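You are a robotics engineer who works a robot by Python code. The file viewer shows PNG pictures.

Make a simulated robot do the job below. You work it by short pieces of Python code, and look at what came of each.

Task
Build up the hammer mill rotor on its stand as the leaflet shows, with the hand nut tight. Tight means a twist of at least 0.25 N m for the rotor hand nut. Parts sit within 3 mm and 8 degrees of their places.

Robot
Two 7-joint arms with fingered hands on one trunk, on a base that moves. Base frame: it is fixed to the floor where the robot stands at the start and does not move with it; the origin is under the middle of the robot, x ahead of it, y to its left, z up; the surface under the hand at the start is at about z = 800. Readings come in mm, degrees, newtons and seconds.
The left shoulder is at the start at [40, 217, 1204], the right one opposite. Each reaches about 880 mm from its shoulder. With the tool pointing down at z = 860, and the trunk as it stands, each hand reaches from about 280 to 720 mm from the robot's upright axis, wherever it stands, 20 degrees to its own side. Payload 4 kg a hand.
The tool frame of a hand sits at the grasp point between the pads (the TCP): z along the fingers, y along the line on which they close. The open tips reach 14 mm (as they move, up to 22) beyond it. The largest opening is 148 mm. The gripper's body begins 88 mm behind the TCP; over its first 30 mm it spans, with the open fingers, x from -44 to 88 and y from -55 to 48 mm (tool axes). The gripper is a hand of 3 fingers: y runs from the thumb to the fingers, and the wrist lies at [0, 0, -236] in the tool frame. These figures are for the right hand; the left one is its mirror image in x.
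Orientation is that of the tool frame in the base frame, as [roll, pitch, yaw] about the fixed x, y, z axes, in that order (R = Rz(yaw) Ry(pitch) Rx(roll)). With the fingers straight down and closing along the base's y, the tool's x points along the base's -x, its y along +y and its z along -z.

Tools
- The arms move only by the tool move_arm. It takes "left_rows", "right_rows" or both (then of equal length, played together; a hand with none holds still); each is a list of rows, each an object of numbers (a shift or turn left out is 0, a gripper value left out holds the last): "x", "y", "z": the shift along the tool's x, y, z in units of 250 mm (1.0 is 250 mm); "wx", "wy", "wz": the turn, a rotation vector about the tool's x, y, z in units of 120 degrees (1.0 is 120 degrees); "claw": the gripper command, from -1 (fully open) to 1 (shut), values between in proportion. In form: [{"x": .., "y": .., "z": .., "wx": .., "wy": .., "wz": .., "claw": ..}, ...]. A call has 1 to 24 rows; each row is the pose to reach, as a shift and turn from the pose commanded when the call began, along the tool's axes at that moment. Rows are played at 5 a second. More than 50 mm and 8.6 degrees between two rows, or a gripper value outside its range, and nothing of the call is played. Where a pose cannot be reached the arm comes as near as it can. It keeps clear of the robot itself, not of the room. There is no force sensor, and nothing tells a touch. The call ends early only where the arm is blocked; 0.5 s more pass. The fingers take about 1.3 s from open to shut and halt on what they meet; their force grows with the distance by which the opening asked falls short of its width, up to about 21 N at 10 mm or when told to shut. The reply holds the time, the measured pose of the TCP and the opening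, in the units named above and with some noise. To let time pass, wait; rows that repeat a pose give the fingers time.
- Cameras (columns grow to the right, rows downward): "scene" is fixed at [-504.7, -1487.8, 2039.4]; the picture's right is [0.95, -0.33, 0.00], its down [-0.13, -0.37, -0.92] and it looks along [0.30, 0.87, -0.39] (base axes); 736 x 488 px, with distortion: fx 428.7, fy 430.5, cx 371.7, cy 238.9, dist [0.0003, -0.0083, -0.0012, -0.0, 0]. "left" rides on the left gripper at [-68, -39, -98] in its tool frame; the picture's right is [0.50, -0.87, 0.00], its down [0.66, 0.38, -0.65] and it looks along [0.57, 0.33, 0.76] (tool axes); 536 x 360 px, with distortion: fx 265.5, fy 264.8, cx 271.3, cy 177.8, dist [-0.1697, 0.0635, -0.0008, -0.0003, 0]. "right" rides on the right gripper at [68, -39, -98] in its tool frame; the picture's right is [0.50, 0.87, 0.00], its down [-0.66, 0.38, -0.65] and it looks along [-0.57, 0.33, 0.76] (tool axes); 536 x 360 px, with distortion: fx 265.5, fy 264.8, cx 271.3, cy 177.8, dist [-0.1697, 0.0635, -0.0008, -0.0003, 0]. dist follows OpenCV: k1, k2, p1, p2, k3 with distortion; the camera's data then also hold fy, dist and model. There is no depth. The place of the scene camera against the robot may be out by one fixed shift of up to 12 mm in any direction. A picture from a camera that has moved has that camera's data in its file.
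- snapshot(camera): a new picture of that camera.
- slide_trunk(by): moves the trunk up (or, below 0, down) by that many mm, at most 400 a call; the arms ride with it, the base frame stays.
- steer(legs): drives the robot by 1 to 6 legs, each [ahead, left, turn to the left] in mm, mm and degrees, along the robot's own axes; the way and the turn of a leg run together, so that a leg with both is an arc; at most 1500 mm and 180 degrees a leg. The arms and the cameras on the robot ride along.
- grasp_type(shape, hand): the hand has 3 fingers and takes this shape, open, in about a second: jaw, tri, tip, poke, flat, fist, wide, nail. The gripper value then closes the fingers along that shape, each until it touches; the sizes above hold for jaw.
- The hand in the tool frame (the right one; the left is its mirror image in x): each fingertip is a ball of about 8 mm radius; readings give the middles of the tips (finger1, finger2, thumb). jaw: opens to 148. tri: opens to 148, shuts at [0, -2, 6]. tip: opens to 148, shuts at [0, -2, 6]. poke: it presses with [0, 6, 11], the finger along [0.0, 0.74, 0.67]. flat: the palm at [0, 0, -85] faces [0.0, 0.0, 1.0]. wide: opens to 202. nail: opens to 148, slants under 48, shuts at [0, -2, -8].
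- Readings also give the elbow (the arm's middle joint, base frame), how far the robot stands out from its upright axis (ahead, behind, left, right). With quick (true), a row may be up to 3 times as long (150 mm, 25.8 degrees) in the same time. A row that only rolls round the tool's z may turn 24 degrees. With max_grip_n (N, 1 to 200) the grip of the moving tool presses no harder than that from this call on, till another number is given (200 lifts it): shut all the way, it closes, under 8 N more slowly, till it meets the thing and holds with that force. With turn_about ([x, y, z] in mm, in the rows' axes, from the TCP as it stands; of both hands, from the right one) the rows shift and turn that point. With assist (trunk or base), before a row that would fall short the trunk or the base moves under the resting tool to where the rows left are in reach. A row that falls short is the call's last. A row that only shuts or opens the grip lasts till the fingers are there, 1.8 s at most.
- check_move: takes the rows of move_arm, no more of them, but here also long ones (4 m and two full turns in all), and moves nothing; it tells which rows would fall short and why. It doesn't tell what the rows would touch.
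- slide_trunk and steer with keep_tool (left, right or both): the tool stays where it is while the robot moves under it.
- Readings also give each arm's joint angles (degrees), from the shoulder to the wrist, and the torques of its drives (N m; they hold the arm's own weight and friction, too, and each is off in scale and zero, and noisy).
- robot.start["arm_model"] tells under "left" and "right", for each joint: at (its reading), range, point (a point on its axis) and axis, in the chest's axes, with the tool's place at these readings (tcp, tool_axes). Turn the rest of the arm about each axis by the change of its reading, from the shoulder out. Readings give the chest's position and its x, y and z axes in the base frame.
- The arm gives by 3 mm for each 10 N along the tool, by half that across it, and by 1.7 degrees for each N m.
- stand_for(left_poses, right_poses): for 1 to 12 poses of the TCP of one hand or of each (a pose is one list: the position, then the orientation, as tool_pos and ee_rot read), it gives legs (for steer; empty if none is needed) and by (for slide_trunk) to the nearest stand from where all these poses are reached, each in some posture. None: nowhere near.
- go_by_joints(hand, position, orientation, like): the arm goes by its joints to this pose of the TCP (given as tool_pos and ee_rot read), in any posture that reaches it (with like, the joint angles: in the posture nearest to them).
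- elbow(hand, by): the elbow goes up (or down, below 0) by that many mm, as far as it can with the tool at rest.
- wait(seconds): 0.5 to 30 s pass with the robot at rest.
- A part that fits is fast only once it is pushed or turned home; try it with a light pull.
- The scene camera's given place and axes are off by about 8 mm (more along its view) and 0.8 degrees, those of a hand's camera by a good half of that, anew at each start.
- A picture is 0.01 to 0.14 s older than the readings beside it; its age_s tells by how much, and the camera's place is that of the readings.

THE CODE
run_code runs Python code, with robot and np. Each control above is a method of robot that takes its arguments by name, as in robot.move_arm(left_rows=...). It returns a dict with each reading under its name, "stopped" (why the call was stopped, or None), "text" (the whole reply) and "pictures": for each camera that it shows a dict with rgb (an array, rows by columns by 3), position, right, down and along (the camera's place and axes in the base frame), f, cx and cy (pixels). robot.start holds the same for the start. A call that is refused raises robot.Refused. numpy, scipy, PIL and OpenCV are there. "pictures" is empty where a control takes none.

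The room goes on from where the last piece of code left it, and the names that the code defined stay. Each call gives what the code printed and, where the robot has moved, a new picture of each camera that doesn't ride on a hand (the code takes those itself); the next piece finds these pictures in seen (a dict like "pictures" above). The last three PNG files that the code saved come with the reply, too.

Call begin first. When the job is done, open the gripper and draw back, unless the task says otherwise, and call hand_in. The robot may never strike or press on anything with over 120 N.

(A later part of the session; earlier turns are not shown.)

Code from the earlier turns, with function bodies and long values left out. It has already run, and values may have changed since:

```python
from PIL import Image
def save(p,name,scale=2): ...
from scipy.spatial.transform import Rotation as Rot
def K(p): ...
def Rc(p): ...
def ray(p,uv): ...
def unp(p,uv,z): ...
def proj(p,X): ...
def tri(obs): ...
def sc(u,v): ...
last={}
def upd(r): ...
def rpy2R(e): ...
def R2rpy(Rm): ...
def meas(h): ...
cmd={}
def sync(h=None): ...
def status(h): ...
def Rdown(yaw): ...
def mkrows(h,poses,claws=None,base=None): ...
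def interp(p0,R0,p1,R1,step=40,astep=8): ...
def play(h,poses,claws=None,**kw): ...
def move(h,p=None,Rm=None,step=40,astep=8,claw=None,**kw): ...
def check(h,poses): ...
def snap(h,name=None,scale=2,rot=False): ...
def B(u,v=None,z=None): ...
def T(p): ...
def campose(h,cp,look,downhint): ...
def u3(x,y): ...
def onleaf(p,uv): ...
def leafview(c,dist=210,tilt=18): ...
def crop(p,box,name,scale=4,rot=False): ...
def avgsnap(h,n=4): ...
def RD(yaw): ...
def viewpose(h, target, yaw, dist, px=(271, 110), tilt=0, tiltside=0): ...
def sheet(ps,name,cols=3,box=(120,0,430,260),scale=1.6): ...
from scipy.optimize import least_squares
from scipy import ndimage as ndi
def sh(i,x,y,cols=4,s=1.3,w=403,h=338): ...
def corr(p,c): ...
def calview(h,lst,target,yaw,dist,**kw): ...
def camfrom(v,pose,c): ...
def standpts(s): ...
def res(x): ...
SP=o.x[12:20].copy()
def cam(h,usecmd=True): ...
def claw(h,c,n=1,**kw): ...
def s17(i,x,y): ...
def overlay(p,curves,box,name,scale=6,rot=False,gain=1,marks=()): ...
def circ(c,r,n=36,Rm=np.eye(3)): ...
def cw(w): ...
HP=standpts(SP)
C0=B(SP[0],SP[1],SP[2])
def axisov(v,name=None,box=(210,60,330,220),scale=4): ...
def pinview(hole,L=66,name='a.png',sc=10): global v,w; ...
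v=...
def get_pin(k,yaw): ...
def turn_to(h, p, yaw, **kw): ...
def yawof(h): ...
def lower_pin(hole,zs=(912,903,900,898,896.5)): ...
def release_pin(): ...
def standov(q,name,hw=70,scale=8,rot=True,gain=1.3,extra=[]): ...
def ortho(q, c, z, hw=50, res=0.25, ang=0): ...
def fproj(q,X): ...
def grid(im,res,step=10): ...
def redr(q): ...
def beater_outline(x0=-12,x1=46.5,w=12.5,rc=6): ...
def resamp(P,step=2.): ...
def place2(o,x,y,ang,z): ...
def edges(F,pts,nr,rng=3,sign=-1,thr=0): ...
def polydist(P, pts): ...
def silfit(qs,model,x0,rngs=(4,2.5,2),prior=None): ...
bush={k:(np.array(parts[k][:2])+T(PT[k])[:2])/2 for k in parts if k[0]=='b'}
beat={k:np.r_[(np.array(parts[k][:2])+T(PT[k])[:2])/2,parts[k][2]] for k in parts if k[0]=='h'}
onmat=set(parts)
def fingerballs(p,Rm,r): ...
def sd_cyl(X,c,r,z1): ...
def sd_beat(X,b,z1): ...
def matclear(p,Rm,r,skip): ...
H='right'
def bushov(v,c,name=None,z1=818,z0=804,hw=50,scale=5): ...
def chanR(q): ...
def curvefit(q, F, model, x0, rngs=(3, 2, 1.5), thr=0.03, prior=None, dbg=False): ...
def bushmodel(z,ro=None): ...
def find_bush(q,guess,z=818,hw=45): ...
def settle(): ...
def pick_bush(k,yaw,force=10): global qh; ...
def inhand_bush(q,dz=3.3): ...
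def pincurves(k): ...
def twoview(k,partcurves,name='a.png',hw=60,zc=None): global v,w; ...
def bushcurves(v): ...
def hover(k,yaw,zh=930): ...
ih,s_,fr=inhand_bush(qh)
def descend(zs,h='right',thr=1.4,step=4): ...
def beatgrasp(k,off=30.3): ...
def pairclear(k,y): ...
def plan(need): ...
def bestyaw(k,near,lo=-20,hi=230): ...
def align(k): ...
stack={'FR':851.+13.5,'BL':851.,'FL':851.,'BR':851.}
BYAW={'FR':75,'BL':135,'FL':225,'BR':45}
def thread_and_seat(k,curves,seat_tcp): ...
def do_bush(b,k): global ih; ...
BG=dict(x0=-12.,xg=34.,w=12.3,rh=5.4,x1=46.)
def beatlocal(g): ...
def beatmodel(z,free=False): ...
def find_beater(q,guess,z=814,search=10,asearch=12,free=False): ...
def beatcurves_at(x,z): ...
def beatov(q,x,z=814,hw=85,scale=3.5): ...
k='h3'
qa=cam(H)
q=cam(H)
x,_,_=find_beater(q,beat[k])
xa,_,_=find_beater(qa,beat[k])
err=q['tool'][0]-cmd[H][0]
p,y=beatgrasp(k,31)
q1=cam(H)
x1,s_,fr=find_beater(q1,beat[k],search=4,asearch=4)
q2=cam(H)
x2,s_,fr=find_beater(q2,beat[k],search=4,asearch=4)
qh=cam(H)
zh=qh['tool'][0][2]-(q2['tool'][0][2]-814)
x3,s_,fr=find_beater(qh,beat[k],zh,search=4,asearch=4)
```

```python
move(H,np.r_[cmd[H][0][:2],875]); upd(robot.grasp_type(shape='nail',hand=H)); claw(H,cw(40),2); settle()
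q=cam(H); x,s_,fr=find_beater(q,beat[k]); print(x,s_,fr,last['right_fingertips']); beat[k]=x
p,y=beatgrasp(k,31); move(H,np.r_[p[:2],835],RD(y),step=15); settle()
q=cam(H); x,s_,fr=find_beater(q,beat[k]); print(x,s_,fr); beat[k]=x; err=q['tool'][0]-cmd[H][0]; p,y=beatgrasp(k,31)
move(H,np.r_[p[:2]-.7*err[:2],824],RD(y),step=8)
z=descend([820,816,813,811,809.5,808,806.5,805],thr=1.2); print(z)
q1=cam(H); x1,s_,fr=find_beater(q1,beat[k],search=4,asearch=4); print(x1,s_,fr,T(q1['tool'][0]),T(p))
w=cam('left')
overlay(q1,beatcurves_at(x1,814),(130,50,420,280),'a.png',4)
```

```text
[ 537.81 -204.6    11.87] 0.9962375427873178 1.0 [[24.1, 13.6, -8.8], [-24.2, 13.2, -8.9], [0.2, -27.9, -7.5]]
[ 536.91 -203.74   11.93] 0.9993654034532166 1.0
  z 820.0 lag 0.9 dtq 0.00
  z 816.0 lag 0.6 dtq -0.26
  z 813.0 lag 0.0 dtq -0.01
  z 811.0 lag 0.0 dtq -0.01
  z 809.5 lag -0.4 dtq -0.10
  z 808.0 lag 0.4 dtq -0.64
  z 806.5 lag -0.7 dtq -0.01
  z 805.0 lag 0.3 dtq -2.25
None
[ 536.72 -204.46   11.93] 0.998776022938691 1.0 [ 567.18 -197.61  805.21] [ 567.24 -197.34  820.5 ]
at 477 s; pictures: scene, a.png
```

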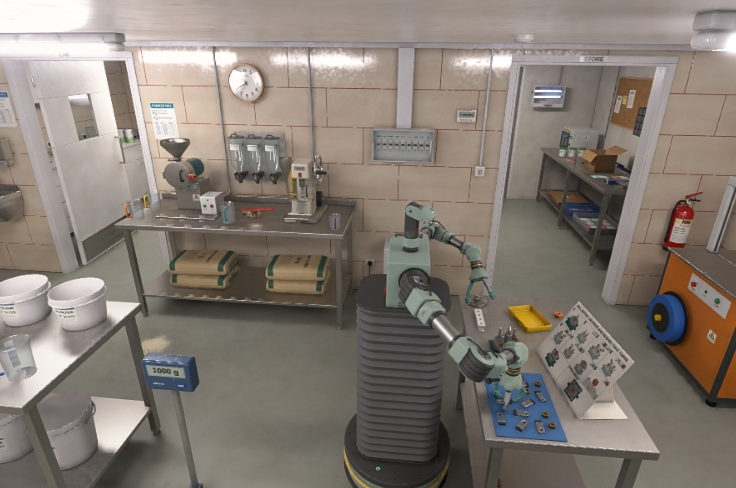

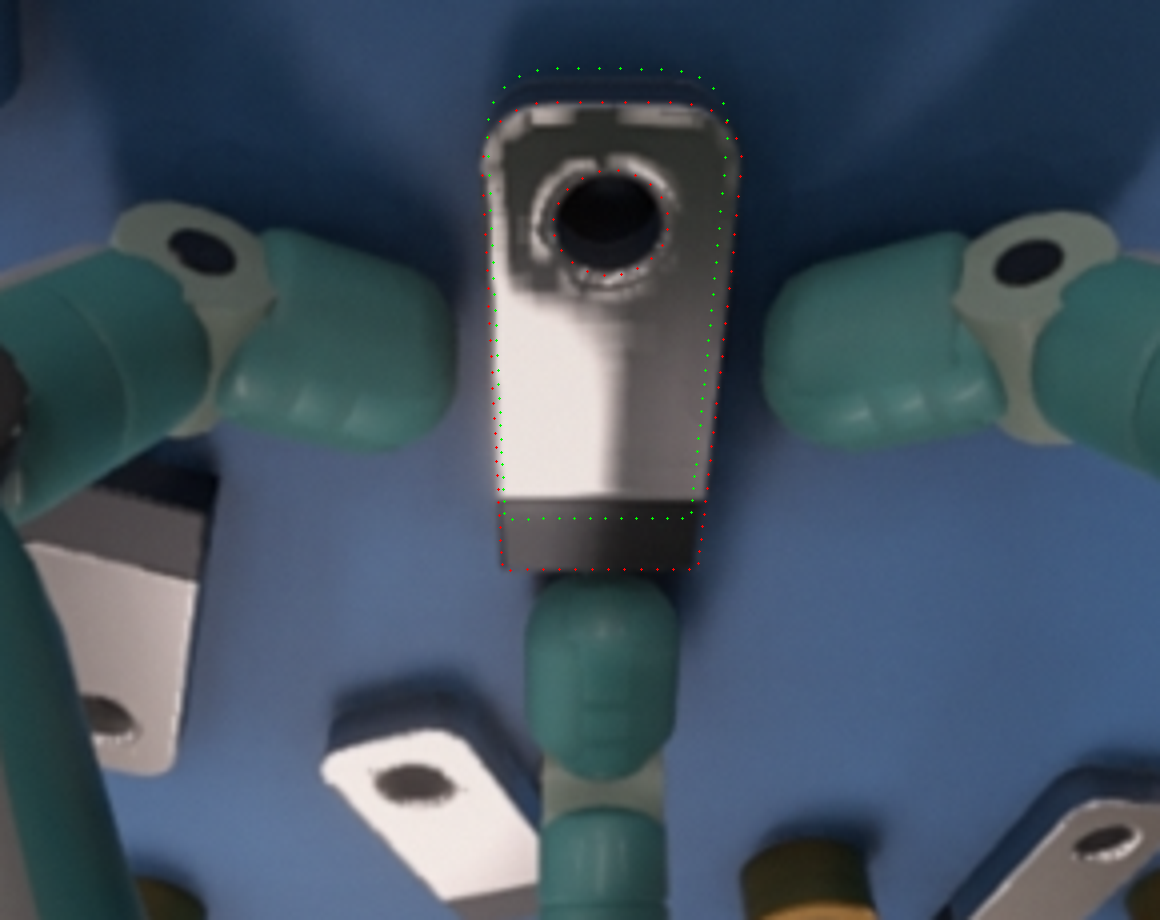

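```python
claw(H,1,max_grip_n=5); settle(); q2=cam(H); print(last['right_opening'],last['right_fingertips'],T(q2['tool'][0]))
x2,s_,fr=find_beater(q2,beat[k],search=4,asearch=4); print(x2,s_,fr)
move(H,cmd[H][0]+[0,0,8],step=4); settle(); qh=cam(H); print(last['right_opening'],last['right_fingertips'],T(qh['tool'][0]))
zh=qh['tool'][0][2]-(q2['tool'][0][2]-814)
x3,s_,fr=find_beater(qh,beat[k],zh,search=4,asearch=4); print(x3,s_,fr)
Image.fromarray(np.hstack([beatov(q2,x2,scale=4),beatov(qh,x3,zh,scale=4)])).save('a.png')
```

```text
27.0 [[18.4, 10.5, -8.8], [-17.4, 9.8, -8.6], [0.4, -21.7, -8.7]] [ 566.6  -197.23  805.  ]
[ 534.18 -204.44   12.18] 0.9664203477741204 0.94
26.8 [[18.1, 9.6, -9.4], [-15.2, 9.5, -9.7], [0.1, -22.6, -8.3]] [ 566.97 -196.83  812.22]
[ 532.13 -205.23   13.33] 0.6960968803509037 0.76
at 480 s; pictures: scene, a.png
```

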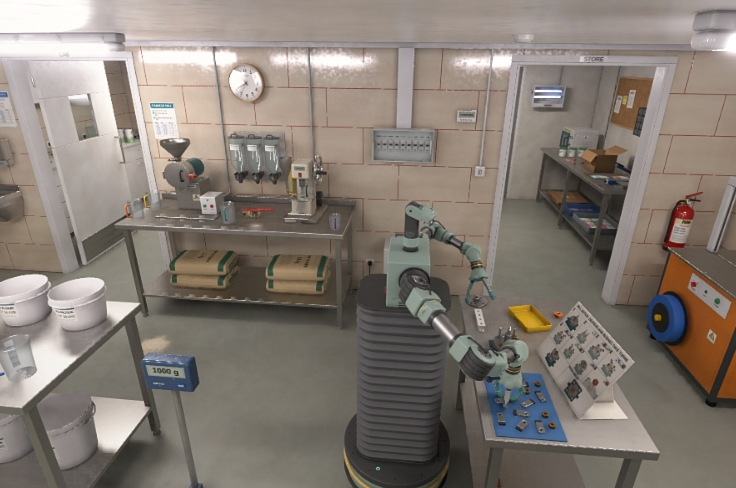

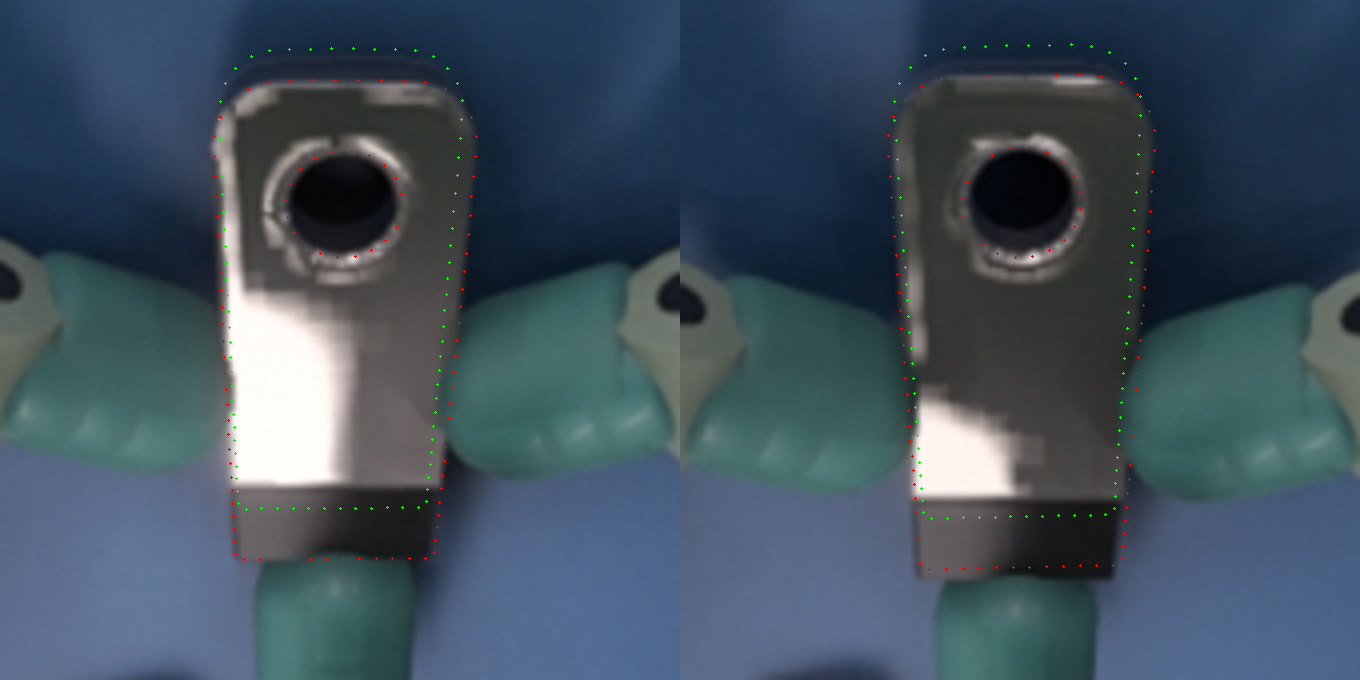

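```python
def beat6(x):
    # pose in the tool's upright frame: x = hole x,y,z, yaw, pitch, roll
    return x[:3],Rot.from_euler('ZYX',x[3:6],degrees=True).as_matrix()
FT={'right':np.array([[-.866,.5,0],[.5,.866,0],[0,0,-1.]]).T}   # columns in tool axes: along beater (to finger2), left, up
FT['right'][:,1]=np.cross(FT['right'][:,2],FT['right'][:,0])
def beat_world(pose,x):
    tp,Rt=pose; p,Rb=beat6(x); F_=Rt@FT['right']; return tp+F_@p,F_@Rb
def inhand_beater(q,x0,prior=np.array([5,5,3,8,8,5.])):
    F=chanR(q); P_,N=beatlocal(BG); P3=np.c_[P_,np.zeros(len(P_))]; N3=np.c_[N,np.zeros(len(P_))]
    # also the dark end's edges against the mat, found in the blue channel
    Pd=np.array([(BG['x1'],y,0) for y in(-11,-9.5,-8,8,9.5,11)]+[(xx,s*BG['w'],0) for xx in(37,39,41,43,45) for s in(1,-1)]); Nd=np.array([(1,0,0)]*6+[(0,s,0) for xx in range(5) for s in(1,-1)],float)
    Fb=-np.log(ndi.gaussian_filter(q['rgb'][...,2].astype(float),.5)+15)
    x=np.array(x0,float)
    for rg in(6,3,2,1.5):
        c,Rb=beat_world(q['tool'],x); E=[];NN=[];PP=[]
        for Pl_,Nl_,F_ in((P3,N3,F),(Pd,Nd,Fb)):
            X=c+Pl_@Rb.T; p=fproj(q,X); t=fproj(q,X+np.cross([0,0,1.],Nl_)@Rb.T*.1)-p; n=np.c_[t[:,1],-t[:,0]]; n/=np.linalg.norm(n,axis=1,keepdims=True)
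            n*=np.sign(((fproj(q,X+Nl_@Rb.T*.1)-p)*n).sum(1))[:,None]
            e,ok=edges(F_,p,n,rg,-1,.03); E.append(e[ok]);NN.append(n[ok]);PP.append(Pl_[ok])
        E=np.vstack(E);NN=np.vstack(NN);PP=np.vstack(PP)
        def f(x_):
            c,Rb=beat_world(q['tool'],x_); return np.r_[((fproj(q,c+PP@Rb.T)-E)*NN).sum(1),(x_-x0)/prior*.5]
        o=least_squares(f,x,loss='soft_l1',f_scale=.3); x=o.x
    return x,float((np.abs(o.fun[:-6])<.7).sum()/(len(P3)+len(Pd)))
def beatcurves6(q,x,pose=None):
    c,Rb=beat_world(pose or q['tool'],x); pts,_=resamp(beater_outline(BG['x0'],BG['x1'],BG['w']),2); P3=np.c_[pts,0*pts[:,0]]
    return [np.vstack([c+P3@Rb.T,circ(c,5.5,20,Rb)]),np.vstack([c+(P3-[0,0,8])@Rb.T])]
def beatov6(q,x,scale=3.5): return overlay(q,beatcurves6(q,x),(190,45,370,225),None,scale)
xh0=np.array([-34,0,9,0,0,0.])
for qq in(q1,q2,qh): print(inhand_beater(qq,xh0))
ims=[]
for dz in(10,20):
    move(H,cmd[H][0]+[0,0,dz],step=6); settle(); qh=cam(H); xh,fr=inhand_beater(qh,xh0); print(xh,fr,last['right_fingertips']); ims.append(beatov6(qh,xh))
upd(robot.wait(seconds=3)); qh=cam(H); xh,fr=inhand_beater(qh,xh); print(xh,fr)
w=cam('left'); c=np.round(proj(w,qh['tool'][0])).astype(int); print(c)
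Image.fromarray(np.hstack(ims)).save('a.png')
```

```text
(array([-30.74,  -0.22,   7.55,  -0.59,  -1.41,   1.66]), 0.9655172413793104)
(array([-32.58,  -0.1 ,   7.25,  -0.58,  -1.79,   0.8 ]), 0.9051724137931034)
(array([-34.97,  -0.79,   6.52,   0.09,  -4.56,   1.87]), 0.853448275862069)
[-34.8   -1.2    5.14   1.67  -5.41   1.58] 0.7758620689655172 [[18.8, 9.4, -8.3], [-16.8, 8.7, -8.8], [0.1, -22.6, -8.3]]
[-32.98  -0.54   1.71   0.35  -7.82  -0.35] 0.6724137931034483 [[17.8, 9.2, -8.1], [-16.8, 9.0, -8.1], [0.1, -22.6, -8.3]]
[-32.93  -0.55   1.59   0.32  -7.96  -0.08] 0.6896551724137931
[206 167]
at 486 s; pictures: scene, a.png
```

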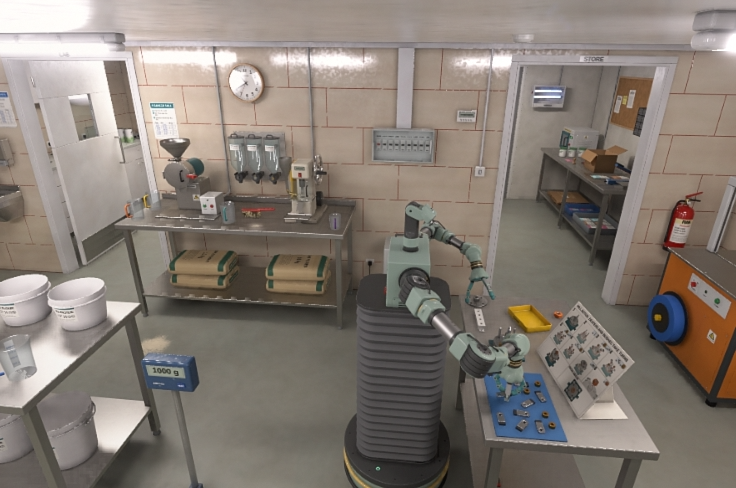

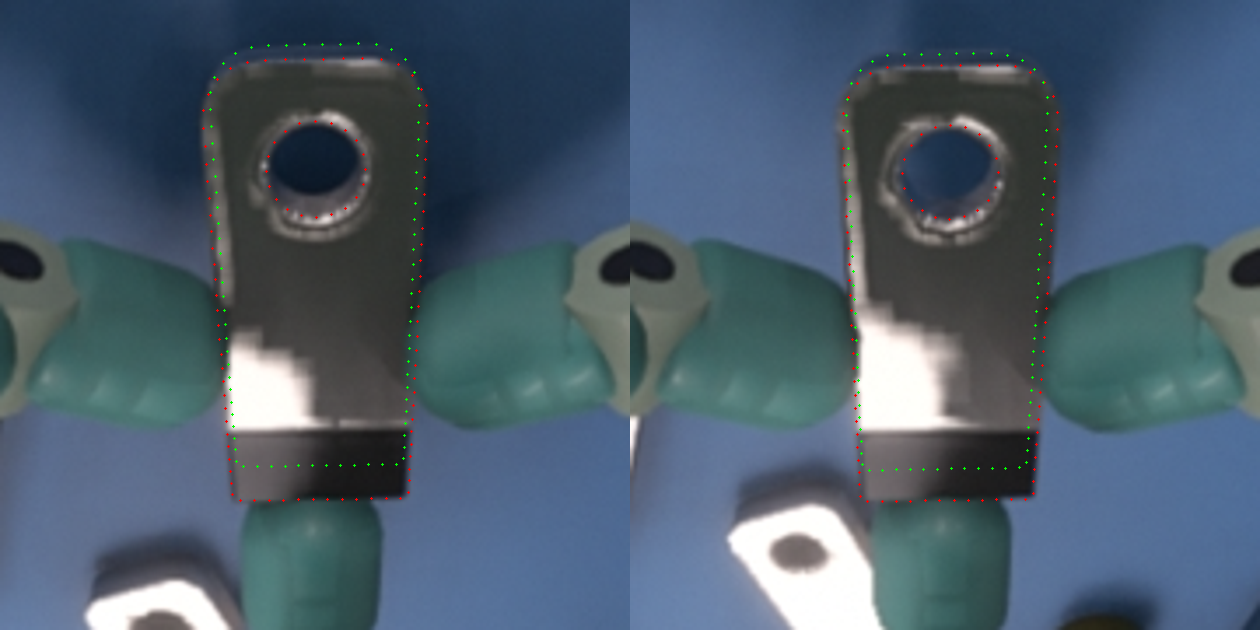

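```python
OUT={'BL':45,'FL':135,'FR':225,'BR':315}
for kk in OUT: OUT[kk]+=SP[3]
def beat_target(k,x,z,pitchcomp=0.):
    # tool pose that puts the hole on the pin, pointing outward
    Rm=RD(OUT[k]-30-x[3]); F_=Rm@FT['right']
    Rm=Rot.from_rotvec(F_[:,1]*np.radians(-x[4]*pitchcomp)).as_matrix()@Rm
    c,Rb=beat_world((np.zeros(3),Rm),x); c=c-Rb[:,2]*6
    return np.r_[HP[k][:2]-c[:2],z],Rm
onmat.discard('h3')
xh=np.array([-34,-.7,4,.6,-6.5,.5])
move(H,np.r_[cmd[H][0][:2],965],step=20)
p,Rm=beat_target('FL',xh,965); turn_to(H,B(540,60,965),70,step=25); turn_to(H,p,OUT['FL']-30-xh[3],step=20)
move(H,np.r_[p[:2],926],step=10); settle(); status(H)
twoview('FL',lambda v:beatcurves6(v,xh),hw=75); print(inhand_beater(v,xh))
```

```text
right pos [607.  -59.5 926.9] rot [-179.9    0.1 -100.5] open 26.4 stopped None t 496.2 q [  89.     0.1 -100.8   90.7 -119.8   94.5   48.6]
(array([-35.83,  -0.8 ,   8.26,   0.49,  -3.98,   0.69]), 0.5689655172413793)
at 496 s; pictures: scene, a.png
```

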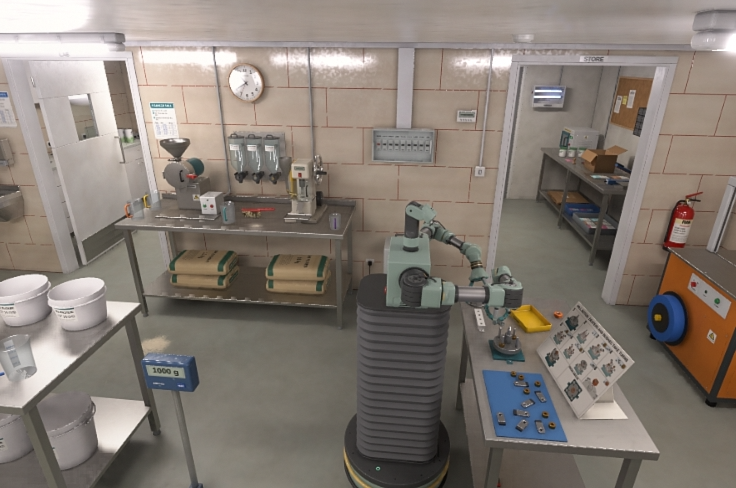

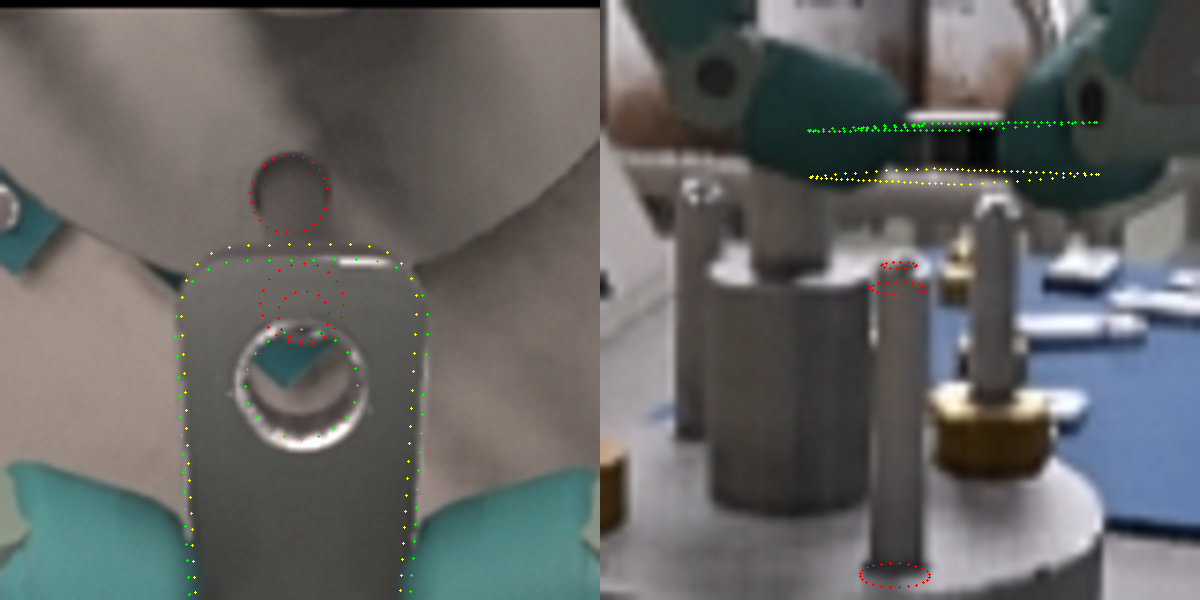

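```python
xh=np.array([-34.8,-.7,6,.5,-5.5,.5]); p,Rm=beat_target('FL',xh,914); move(H,p,Rm,step=5); settle()
i0=twoview('FL',lambda v:beatcurves6(v,xh),None,hw=40); print(T(v['tool'][0])-T(p))
z=descend([911,908,905]); print(z)
i1=twoview('FL',lambda v:beatcurves6(v,xh),None,hw=40); print(inhand_beater(v,xh))
Image.fromarray(np.vstack([i0,i1])).save('a.png')
```

```text
[-0.59  0.01  0.33]
  z 911.0 lag 0.5 dtq 0.00
  z 908.0 lag 0.3 dtq -0.09
  z 905.0 lag 0.4 dtq -0.48
None
(array([-35.76,  -0.66,   8.78,   0.42,  -3.33,  -0.69]), 0.6293103448275862)
at 501 s; pictures: scene, a.png
```

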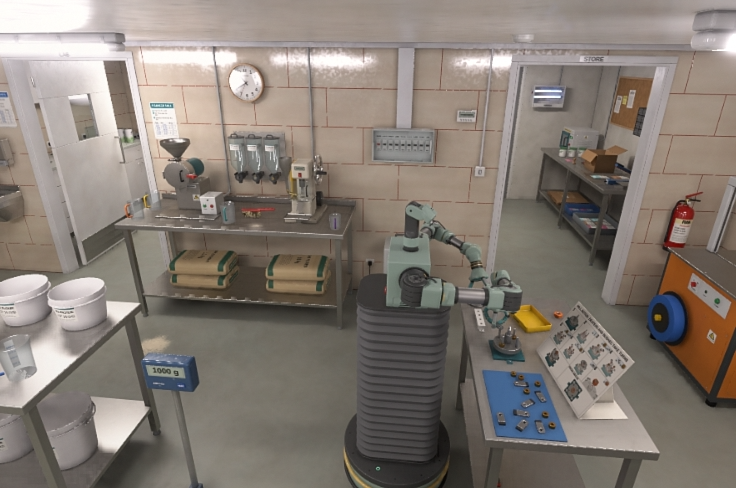

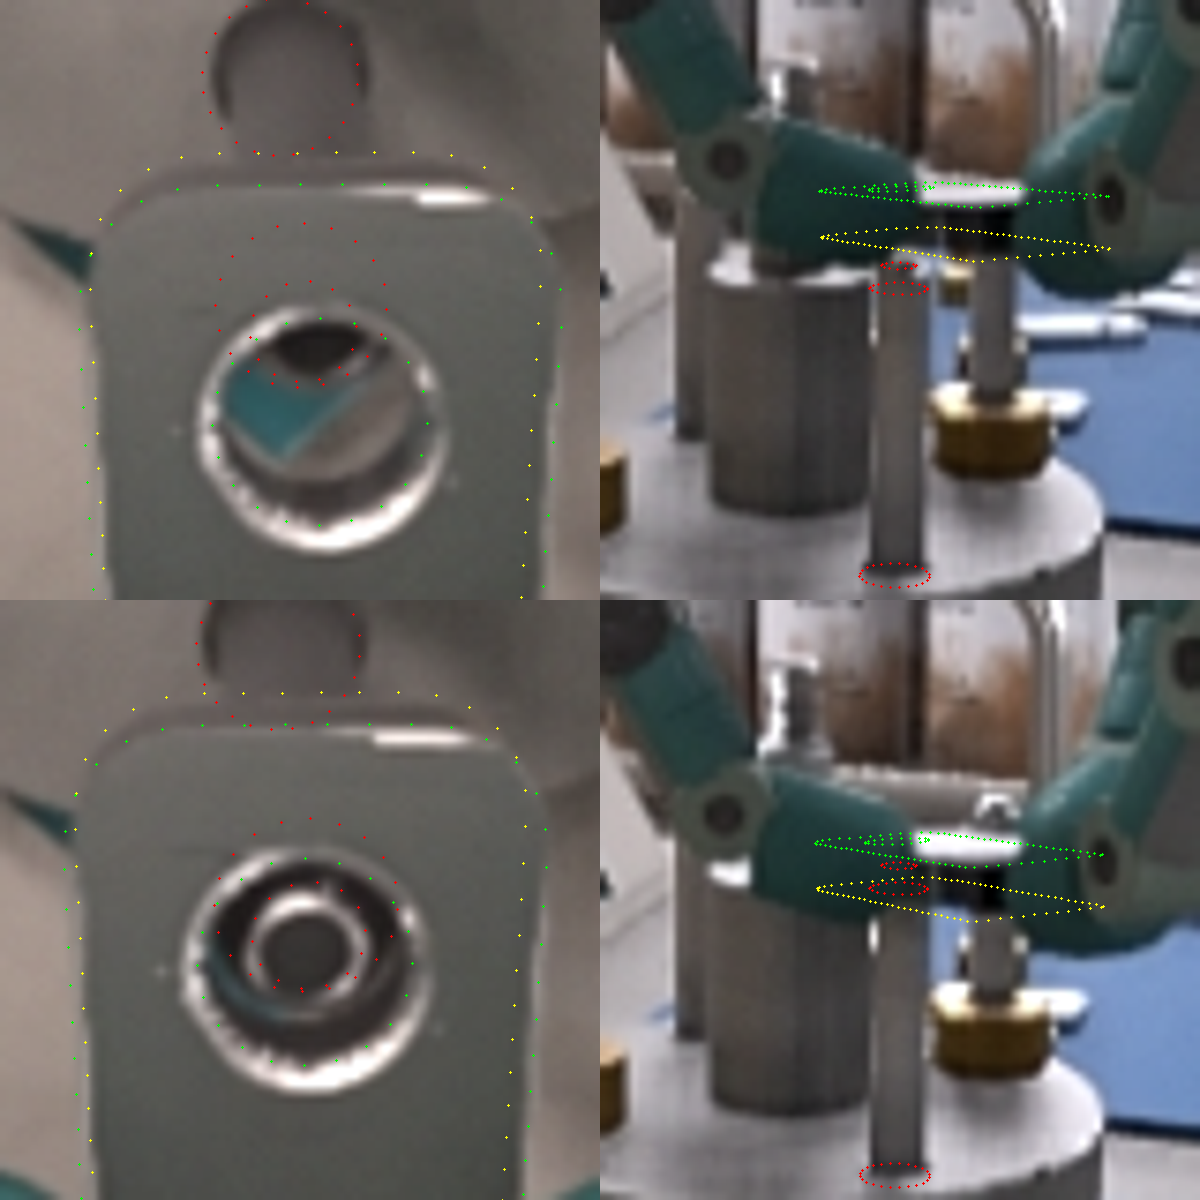

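```python
z=descend([900,892,882,872,864],step=6); print(z)
v=cam(H); w=cam('left'); print(inhand_beater(v,xh), T(v['position']))
i0=overlay(w,[circ(v['position'],3,12),circ(np.r_[C0[:2],938],6,12)]+beatcurves6(v,xh),(190,90,350,230),None,5,True,gain=1.3)
i1=overlay(v,beatcurves6(v,xh),(190,30,370,230),None,3.5)
Image.fromarray(np.hstack([i0,i1])).save('a.png')
```

```text
z 900.0 lag 0.6 dtq 0.00
  z 892.0 lag 0.9 dtq -0.35
  z 882.0 lag 0.5 dtq 0.16
  z 872.0 lag -0.2 dtq 0.91
  z 864.0 lag 1.3 dtq -0.30
None
(array([-35.6 ,  -0.76,   8.06,   0.33,  -3.28,  -1.12]), 0.5172413793103449) [631.52 145.34 967.3 ]
at 508 s; pictures: scene, a.png
```

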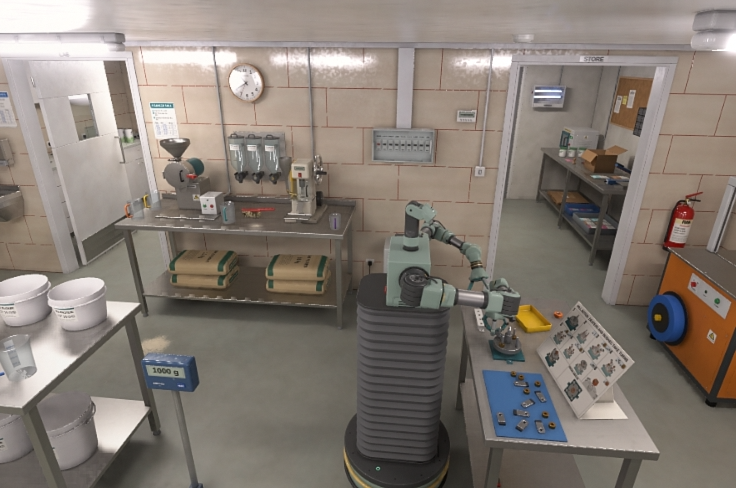

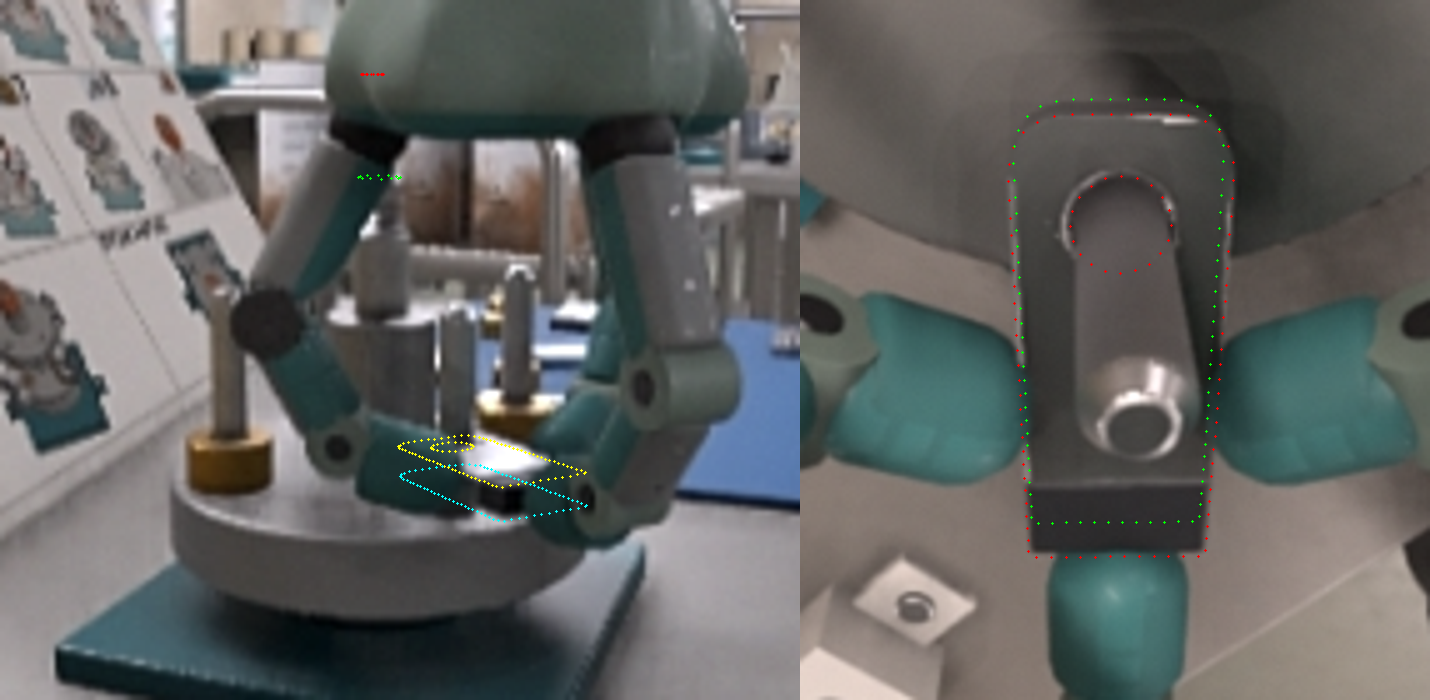

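```python
z=descend([858,855,853.5,852,850.5],step=4,thr=1.2); print(z)
v=cam(H); print(inhand_beater(v,xh)); i0=beatov6(v,xh,3)
claw(H,cw(30)); claw(H,cw(38)); settle(); v=cam(H); i1=beatov6(v,xh,3)
move(H,cmd[H][0]+[0,0,16],step=4); move(H,np.r_[cmd[H][0][:2],925],step=12); settle(); v=cam(H)
ideal=np.r_[T(HP['FL'])[:2],OUT['FL']]; i2=beatov(v,ideal,859.5,90,3); print(find_beater(v,ideal,859.5,search=3,asearch=8),ideal)
move(H,np.r_[cmd[H][0][:2],975]); W=cam('left')
Image.fromarray(np.hstack([i0,i1,i2])).save('a.png'); standov(W,'b.png',hw=50,scale=8);
```

```text
z 858.0 lag 0.4 dtq 0.00
  z 855.0 lag 1.0 dtq -0.07
  z 853.5 lag 0.1 dtq 1.25
  z 852.0 lag 1.5 dtq -0.29
  z 850.5 lag 1.7 dtq -2.40
850.5
(array([-35.76,  -0.57,   9.84,   0.47,   2.47,   3.45]), 0.5)
(array([599.31, 172.01, 134.57]), 0.3306190741698458, 0.71) [599.04 172.46 134.44]
at 520 s; pictures: scene, a.png, b.png
```

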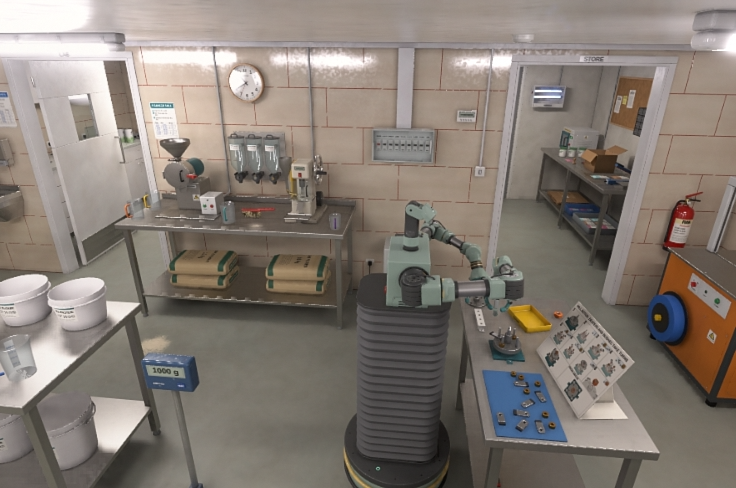

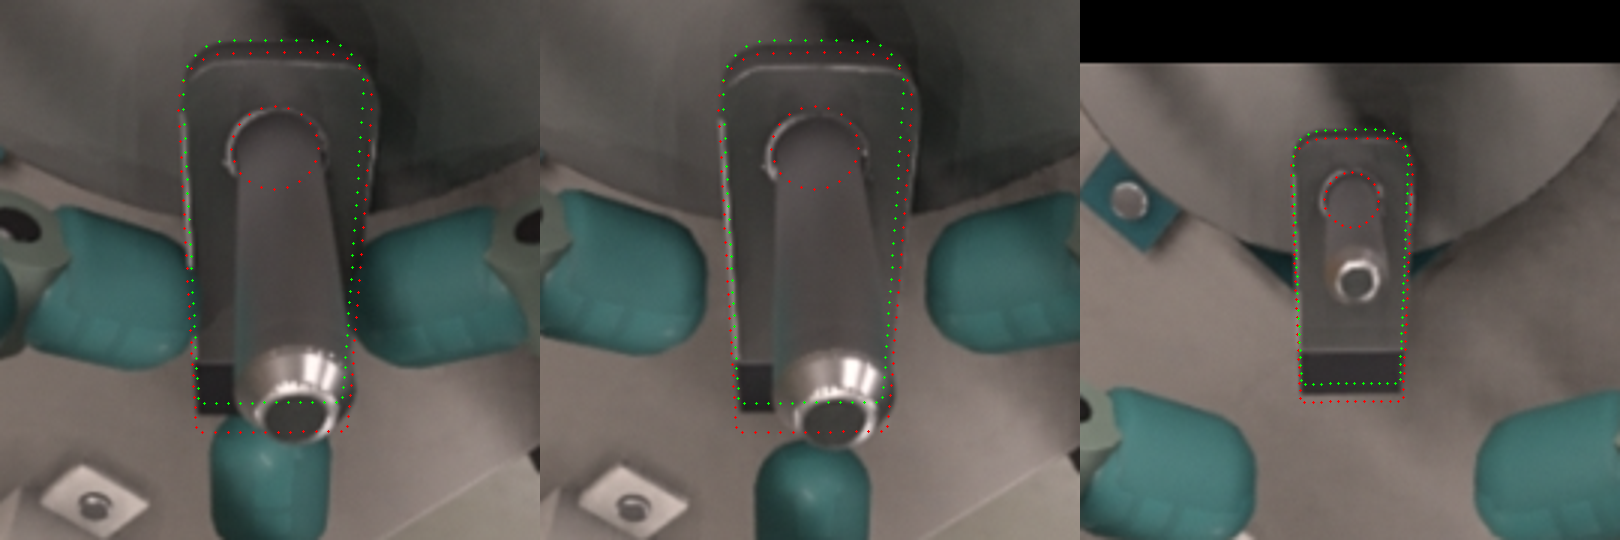

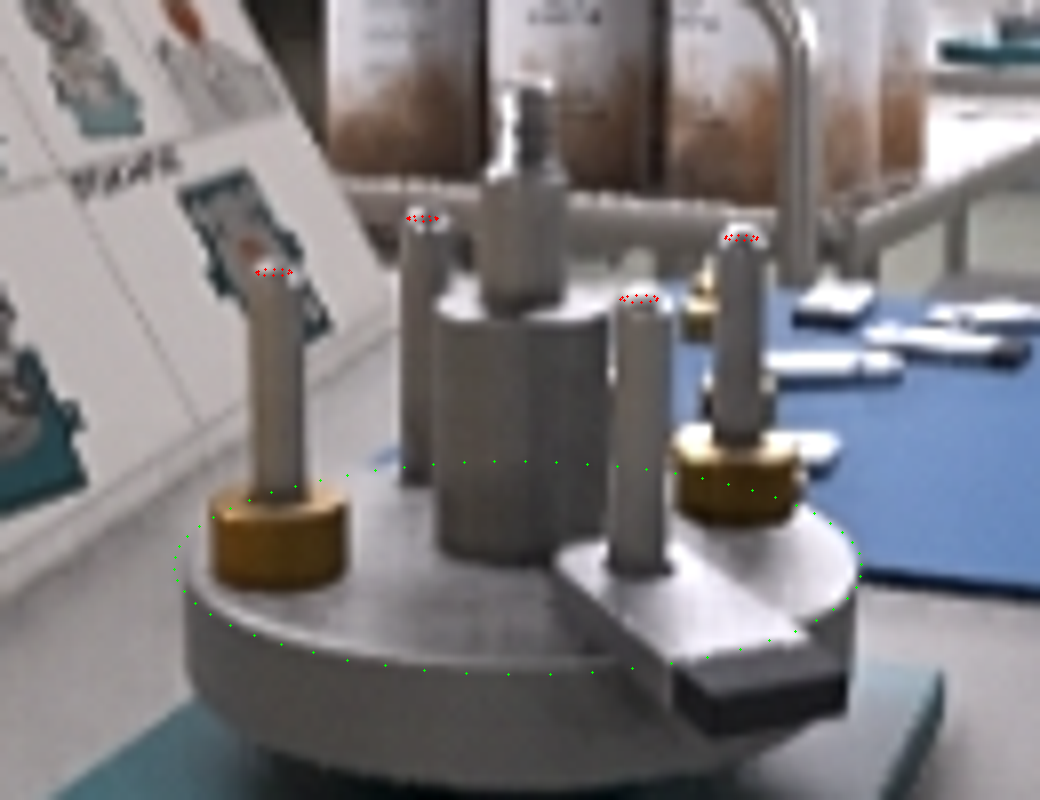

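```python
stack['FL']=851+8.5
def fingerballs(p,Rm,r,nail=False):
    out=[]
    for az in(30,150,270):
        d=np.array([np.cos(np.radians(az)),np.sin(np.radians(az)),0])
        ch=[(r,-8),(r+20,-11),(62+(r-22)*.6,-42),(37,-87)] if nail else [(r,6),(r+15,-7),(49+(r-19)*.6,-38),(37,-87)]
        for (r0,z0),(r1,z1) in zip(ch,ch[1:]):
            for s in np.linspace(0,1,7): out.append(p+Rm@(d*(r0+(r1-r0)*s)+[0,0,z0+(z1-z0)*s]))
    return np.array(out)
def pairclear(k,y):
    if k[0]=='b': X=T(fingerballs(B(np.r_[bush[k],821.3]),RD(y),25))
    else: p,y=beatgrasp(k,31); X=T(fingerballs(np.r_[p[:2],805],RD(y),27,True))
    return {j:(sd_cyl(X,bush[j],12,818) if j[0]=='b' else sd_beat(X,beat[j],814)).min()-10 for j in onmat if j!=k}
def showclear():
    for k in sorted(onmat):
        if k[0]=='h': print(k,round(beatgrasp(k)[1]),{j:round(c) for j,c in pairclear(k,0).items() if c<8})
        else:
            y=max(range(0,120,5),key=lambda y:min(list(pairclear(k,y).values())+[30])); print(k,y,{j:round(c) for j,c in pairclear(k,y).items() if c<8})
showclear()
shape={'right':'nail','left':'jaw'}
def setshape(h,s):
    if shape[h]!=s: upd(robot.grasp_type(shape=s,hand=h)); shape[h]=s
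def pick_beater(k):
    global qh,xh
    p,y=beatgrasp(k,31)
    turn_to(H,np.r_[p[:2],930],y); setshape(H,'nail'); claw(H,cw(38))
    move(H,np.r_[p[:2],838],step=25); settle()
    q=cam(H); x,s_,fr=find_beater(q,beat[k]); print('seen',k,x,round(s_,2),round(fr,2),'moved',x-beat[k])
    if s_<.6 or fr<.6 or np.linalg.norm(x[:2]-beat[k][:2])>4 or abs(x[2]-beat[k][2])>6:
        save(q,'a.png',2); print('NOT WHERE EXPECTED'); return False
    beat[k]=x; err=q['tool'][0]-cmd[H][0]; p,y=beatgrasp(k,31)
    move(H,np.r_[p[:2]-.7*err[:2],820],RD(y),step=8)
    z=descend([816,810,807,805],thr=1.6)
    q1=cam(H); x1,fr=inhand_beater(q1,np.array([-31,0,8.5,0,0,0.])); print('at depth',x1,round(fr,2))
    if (z is not None and z>807) or np.hypot(x1[0]+31,x1[1])>3.5: save(q1,'a.png',2); print('NOT CENTRED'); return False
    claw(H,1,max_grip_n=5); settle()
    move(H,cmd[H][0]+[0,0,12],step=4); move(H,cmd[H][0]+[0,0,12],step=6); settle(); qh=cam(H)
    xh,fr=inhand_beater(qh,np.array([-35,-.6,7,.4,-4.5,0.]),prior=np.array([5,5,1,8,4,3.])); print('open',last['right_opening'],'in hand',xh,round(fr,2))
    Image.fromarray(np.hstack([beatov6(q1,x1),beatov6(qh,xh)])).save('a.png')
    if last['right_opening']<20 or fr<.5 or abs(xh[4])>12 or abs(xh[5])>8: print('BAD HOLD'); return False
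    onmat.discard(k); return True
def place_beater(k):
    global xh
    move(H,np.r_[cmd[H][0][:2],965],step=20)
    p,Rm=beat_target(k,xh,965); y=OUT[k]-30-xh[3]
    turn_to(H,p,y,step=25); move(H,np.r_[p[:2],925],step=12); move(H,np.r_[p[:2],916],step=5); settle()
    q=cam(H); x2,fr=inhand_beater(q,xh,prior=np.array([3,3,1,4,3,3.])); print('in hand now',x2,round(fr,2),last['right_opening'])
    i0=twoview(k,lambda v:beatcurves6(v,xh),None,hw=50)
    if last['right_opening']<20 or np.linalg.norm((x2-xh)[:2])>2.2: Image.fromarray(i0).save('a.png'); print('SHIFTED'); return False
    e=(p-q['tool'][0])[:2]; print('align',e)
    if np.linalg.norm(e)>1: move(H,cmd[H][0]+np.r_[e*.8,0])
    return finish_beater(k)
def finish_beater(k):
    z=descend([913,909,906,903],thr=1.6); i0=twoview(k,lambda v:beatcurves6(v,xh),None,hw=50)
    x2,fr=inhand_beater(v,xh,prior=np.array([3,3,3,4,5,3.])); print('threaded',x2,round(fr,2))
    if z is not None or abs(x2[4]-xh[4])>7 or x2[2]-xh[2]>4.5:
        Image.fromarray(i0).save('a.png'); print('CONTACT AT PIN TOP?'); return False
    s0=stack[k]+.5
    z=descend([z for z in np.arange(897,s0+5,-8)]+[s0+4,s0+2,s0+.5],step=6,thr=1.8)
    if z is not None and z>s0+4.5:
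        Image.fromarray(np.vstack([i0,twoview(k,lambda v:beatcurves6(v,xh),None,zc=z)])).save('a.png'); print('EARLY CONTACT'); return False
    return release_beater(k,i0)
def release_beater(k,i0=None):
    claw(H,cw(30)); claw(H,cw(37)); move(H,cmd[H][0]+[0,0,16],step=4); move(H,np.r_[cmd[H][0][:2],930],step=12); settle(); q=cam(H)
    stack[k]+=8.5; ideal=np.r_[T(HP[k])[:2],OUT[k]]; print('lies',find_beater(q,ideal,stack[k],search=2,asearch=8),ideal)
    i1=beatov(q,ideal,stack[k],75,4); move(H,np.r_[cmd[H][0][:2],975]); W=cam('left'); i2=standov(W,None,hw=50,scale=6)[:,90:690]
    Image.fromarray(np.vstack(([i0] if i0 is not None else [])+[np.hstack([i1,i2])])).save('a.png'); return True
```

```text
b0 20 {'h0': 2, 'h2': 2}
b3 110 {'b4': 6, 'h0': 4}
b4 60 {'b3': 7, 'h0': 2}
b5 80 {}
b6 50 {}
b7 100 {'h5': 5, 'b6': 6}
h0 -30 {'b4': -8, 'b3': -5, 'b5': -12, 'b0': -1}
h1 72 {'h2': -5, 'b5': 1}
h2 3 {'h1': -8}
h4 143 {'h7': 7, 'h2': -8, 'h6': -10}
h5 60 {'h6': 2, 'b7': -5}
h6 199 {'h5': 3, 'h4': 6}
h7 239 {}
at 520 s; pictures: none, as the robot has not moved
```

```python
move(H,B(560,0,975))
p,y=beatgrasp('h7',31); turn_to(H,B(540,-200,950),180); status(H)
print(check(H,[(np.r_[p[:2],930],RD(y)),(np.r_[p[:2],805],RD(y))])[:300])
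print(pick_beater('h7')); status(H)
```

```text
right pos [ 408.8 -404.5  949.9] rot [-179.8    0.2  -24.4] open 37.8 stopped None t 524.3 q [ 107.9   59.9 -122.5  122.1 -115.5   84.1  -54.5]
every row is in reach
right fingertips at the last pose, as now bent (base frame): [[381.0, -495.0, 813.0], [343.0, -521.0, 814.0], [339.0, -475.0, 813.0]]
seen h7 [ 528.99 -274.5   -91.28] 0.97 1.0 moved [0.72 0.47 0.08]
  z 816.0 lag 0.2 dtq 0.00
  z 810.0 lag -0.5 dtq -0.54
  z 807.0 lag -0.3 dtq 0.11
  z 805.0 lag 0.9 dtq -0.55
at depth [-32.02   0.83  11.11  -0.01   1.54   0.72] 0.97
open 27.1 in hand [-34.59  -0.9    8.84   2.25  -1.6    1.15] 0.79
True
right pos [ 353.8 -497.9  828.5] rot [-179.8    0.    34.4] open 27.1 stopped None t 537.8 q [  91.3   69.4 -124.4  108.4 -119.9   68.6 -125.8]
at 538 s; pictures: scene, a.png
```

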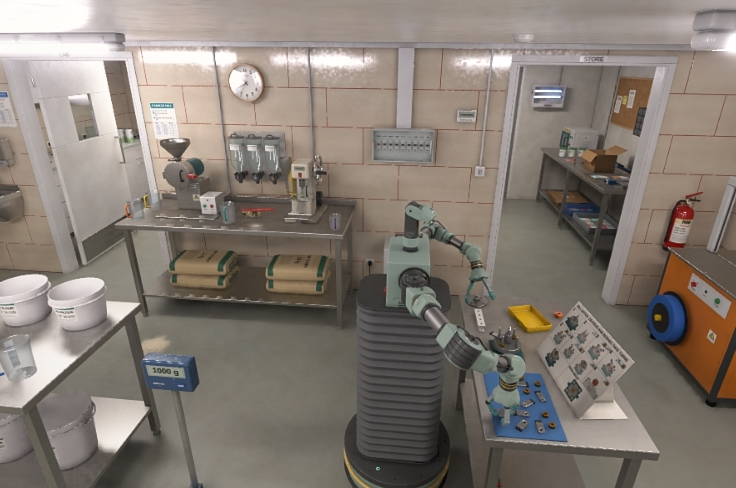

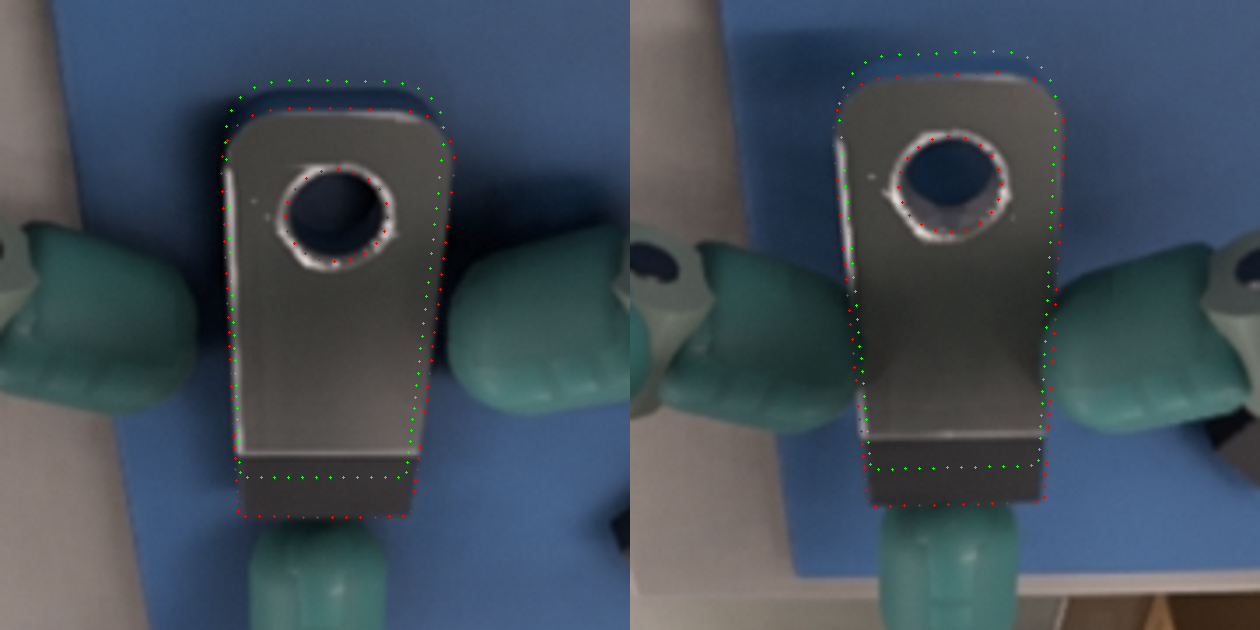

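```python
move(H,np.r_[cmd[H][0][:2],965],step=20)
p,Rm=beat_target('BR',xh,965); t=check(H,interp(*cmd[H],p,Rm,150,25)+[(np.r_[p[:2],850],Rm)]); print(t[:300])
if t.startswith('every'): print(place_beater('BR'))
status(H)
```

```text
every row is in reach
right fingertips at the last pose, as now bent (base frame): [[674.0, -193.0, 859.0], [665.0, -228.0, 860.0], [638.0, -205.0, 859.0]]
in hand now [-34.72  -1.07   8.6    1.56  -1.36   2.27] 0.47 26.5
align [ 0.35 -0.64]
  z 913.0 lag 0.5 dtq 0.00
  z 909.0 lag 0.7 dtq 0.18
  z 906.0 lag 0.1 dtq 0.16
  z 903.0 lag 0.7 dtq -0.18
threaded [-34.16  -0.57   7.6    0.22  -1.88  -0.23] 0.48
  z 897.0 lag 1.0 dtq 0.00
  z 889.0 lag 0.0 dtq -0.20
  z 881.0 lag 1.5 dtq 0.12
  z 873.0 lag 0.4 dtq -0.48
  z 865.0 lag -0.4 dtq 0.73
  z 857.0 lag 0.6 dtq -0.71
  z 855.5 lag -0.9 dtq -0.38
  z 853.5 lag 0.0 dtq -0.41
  z 852.0 lag 0.5 dtq -0.56
lies (array([662.86, 107.21, 311.34]), 0.6453934298285798, 0.7) [663.84 106.37 314.44]
True
right pos [ 659.8 -210.4  975.5] rot [179.8  -0.1  77.8] open 35.1 stopped None t 568.9 q [ 101.1   11.  -111.1   79.3 -101.    87.5 -153.7]
at 569 s; pictures: scene, a.png
```

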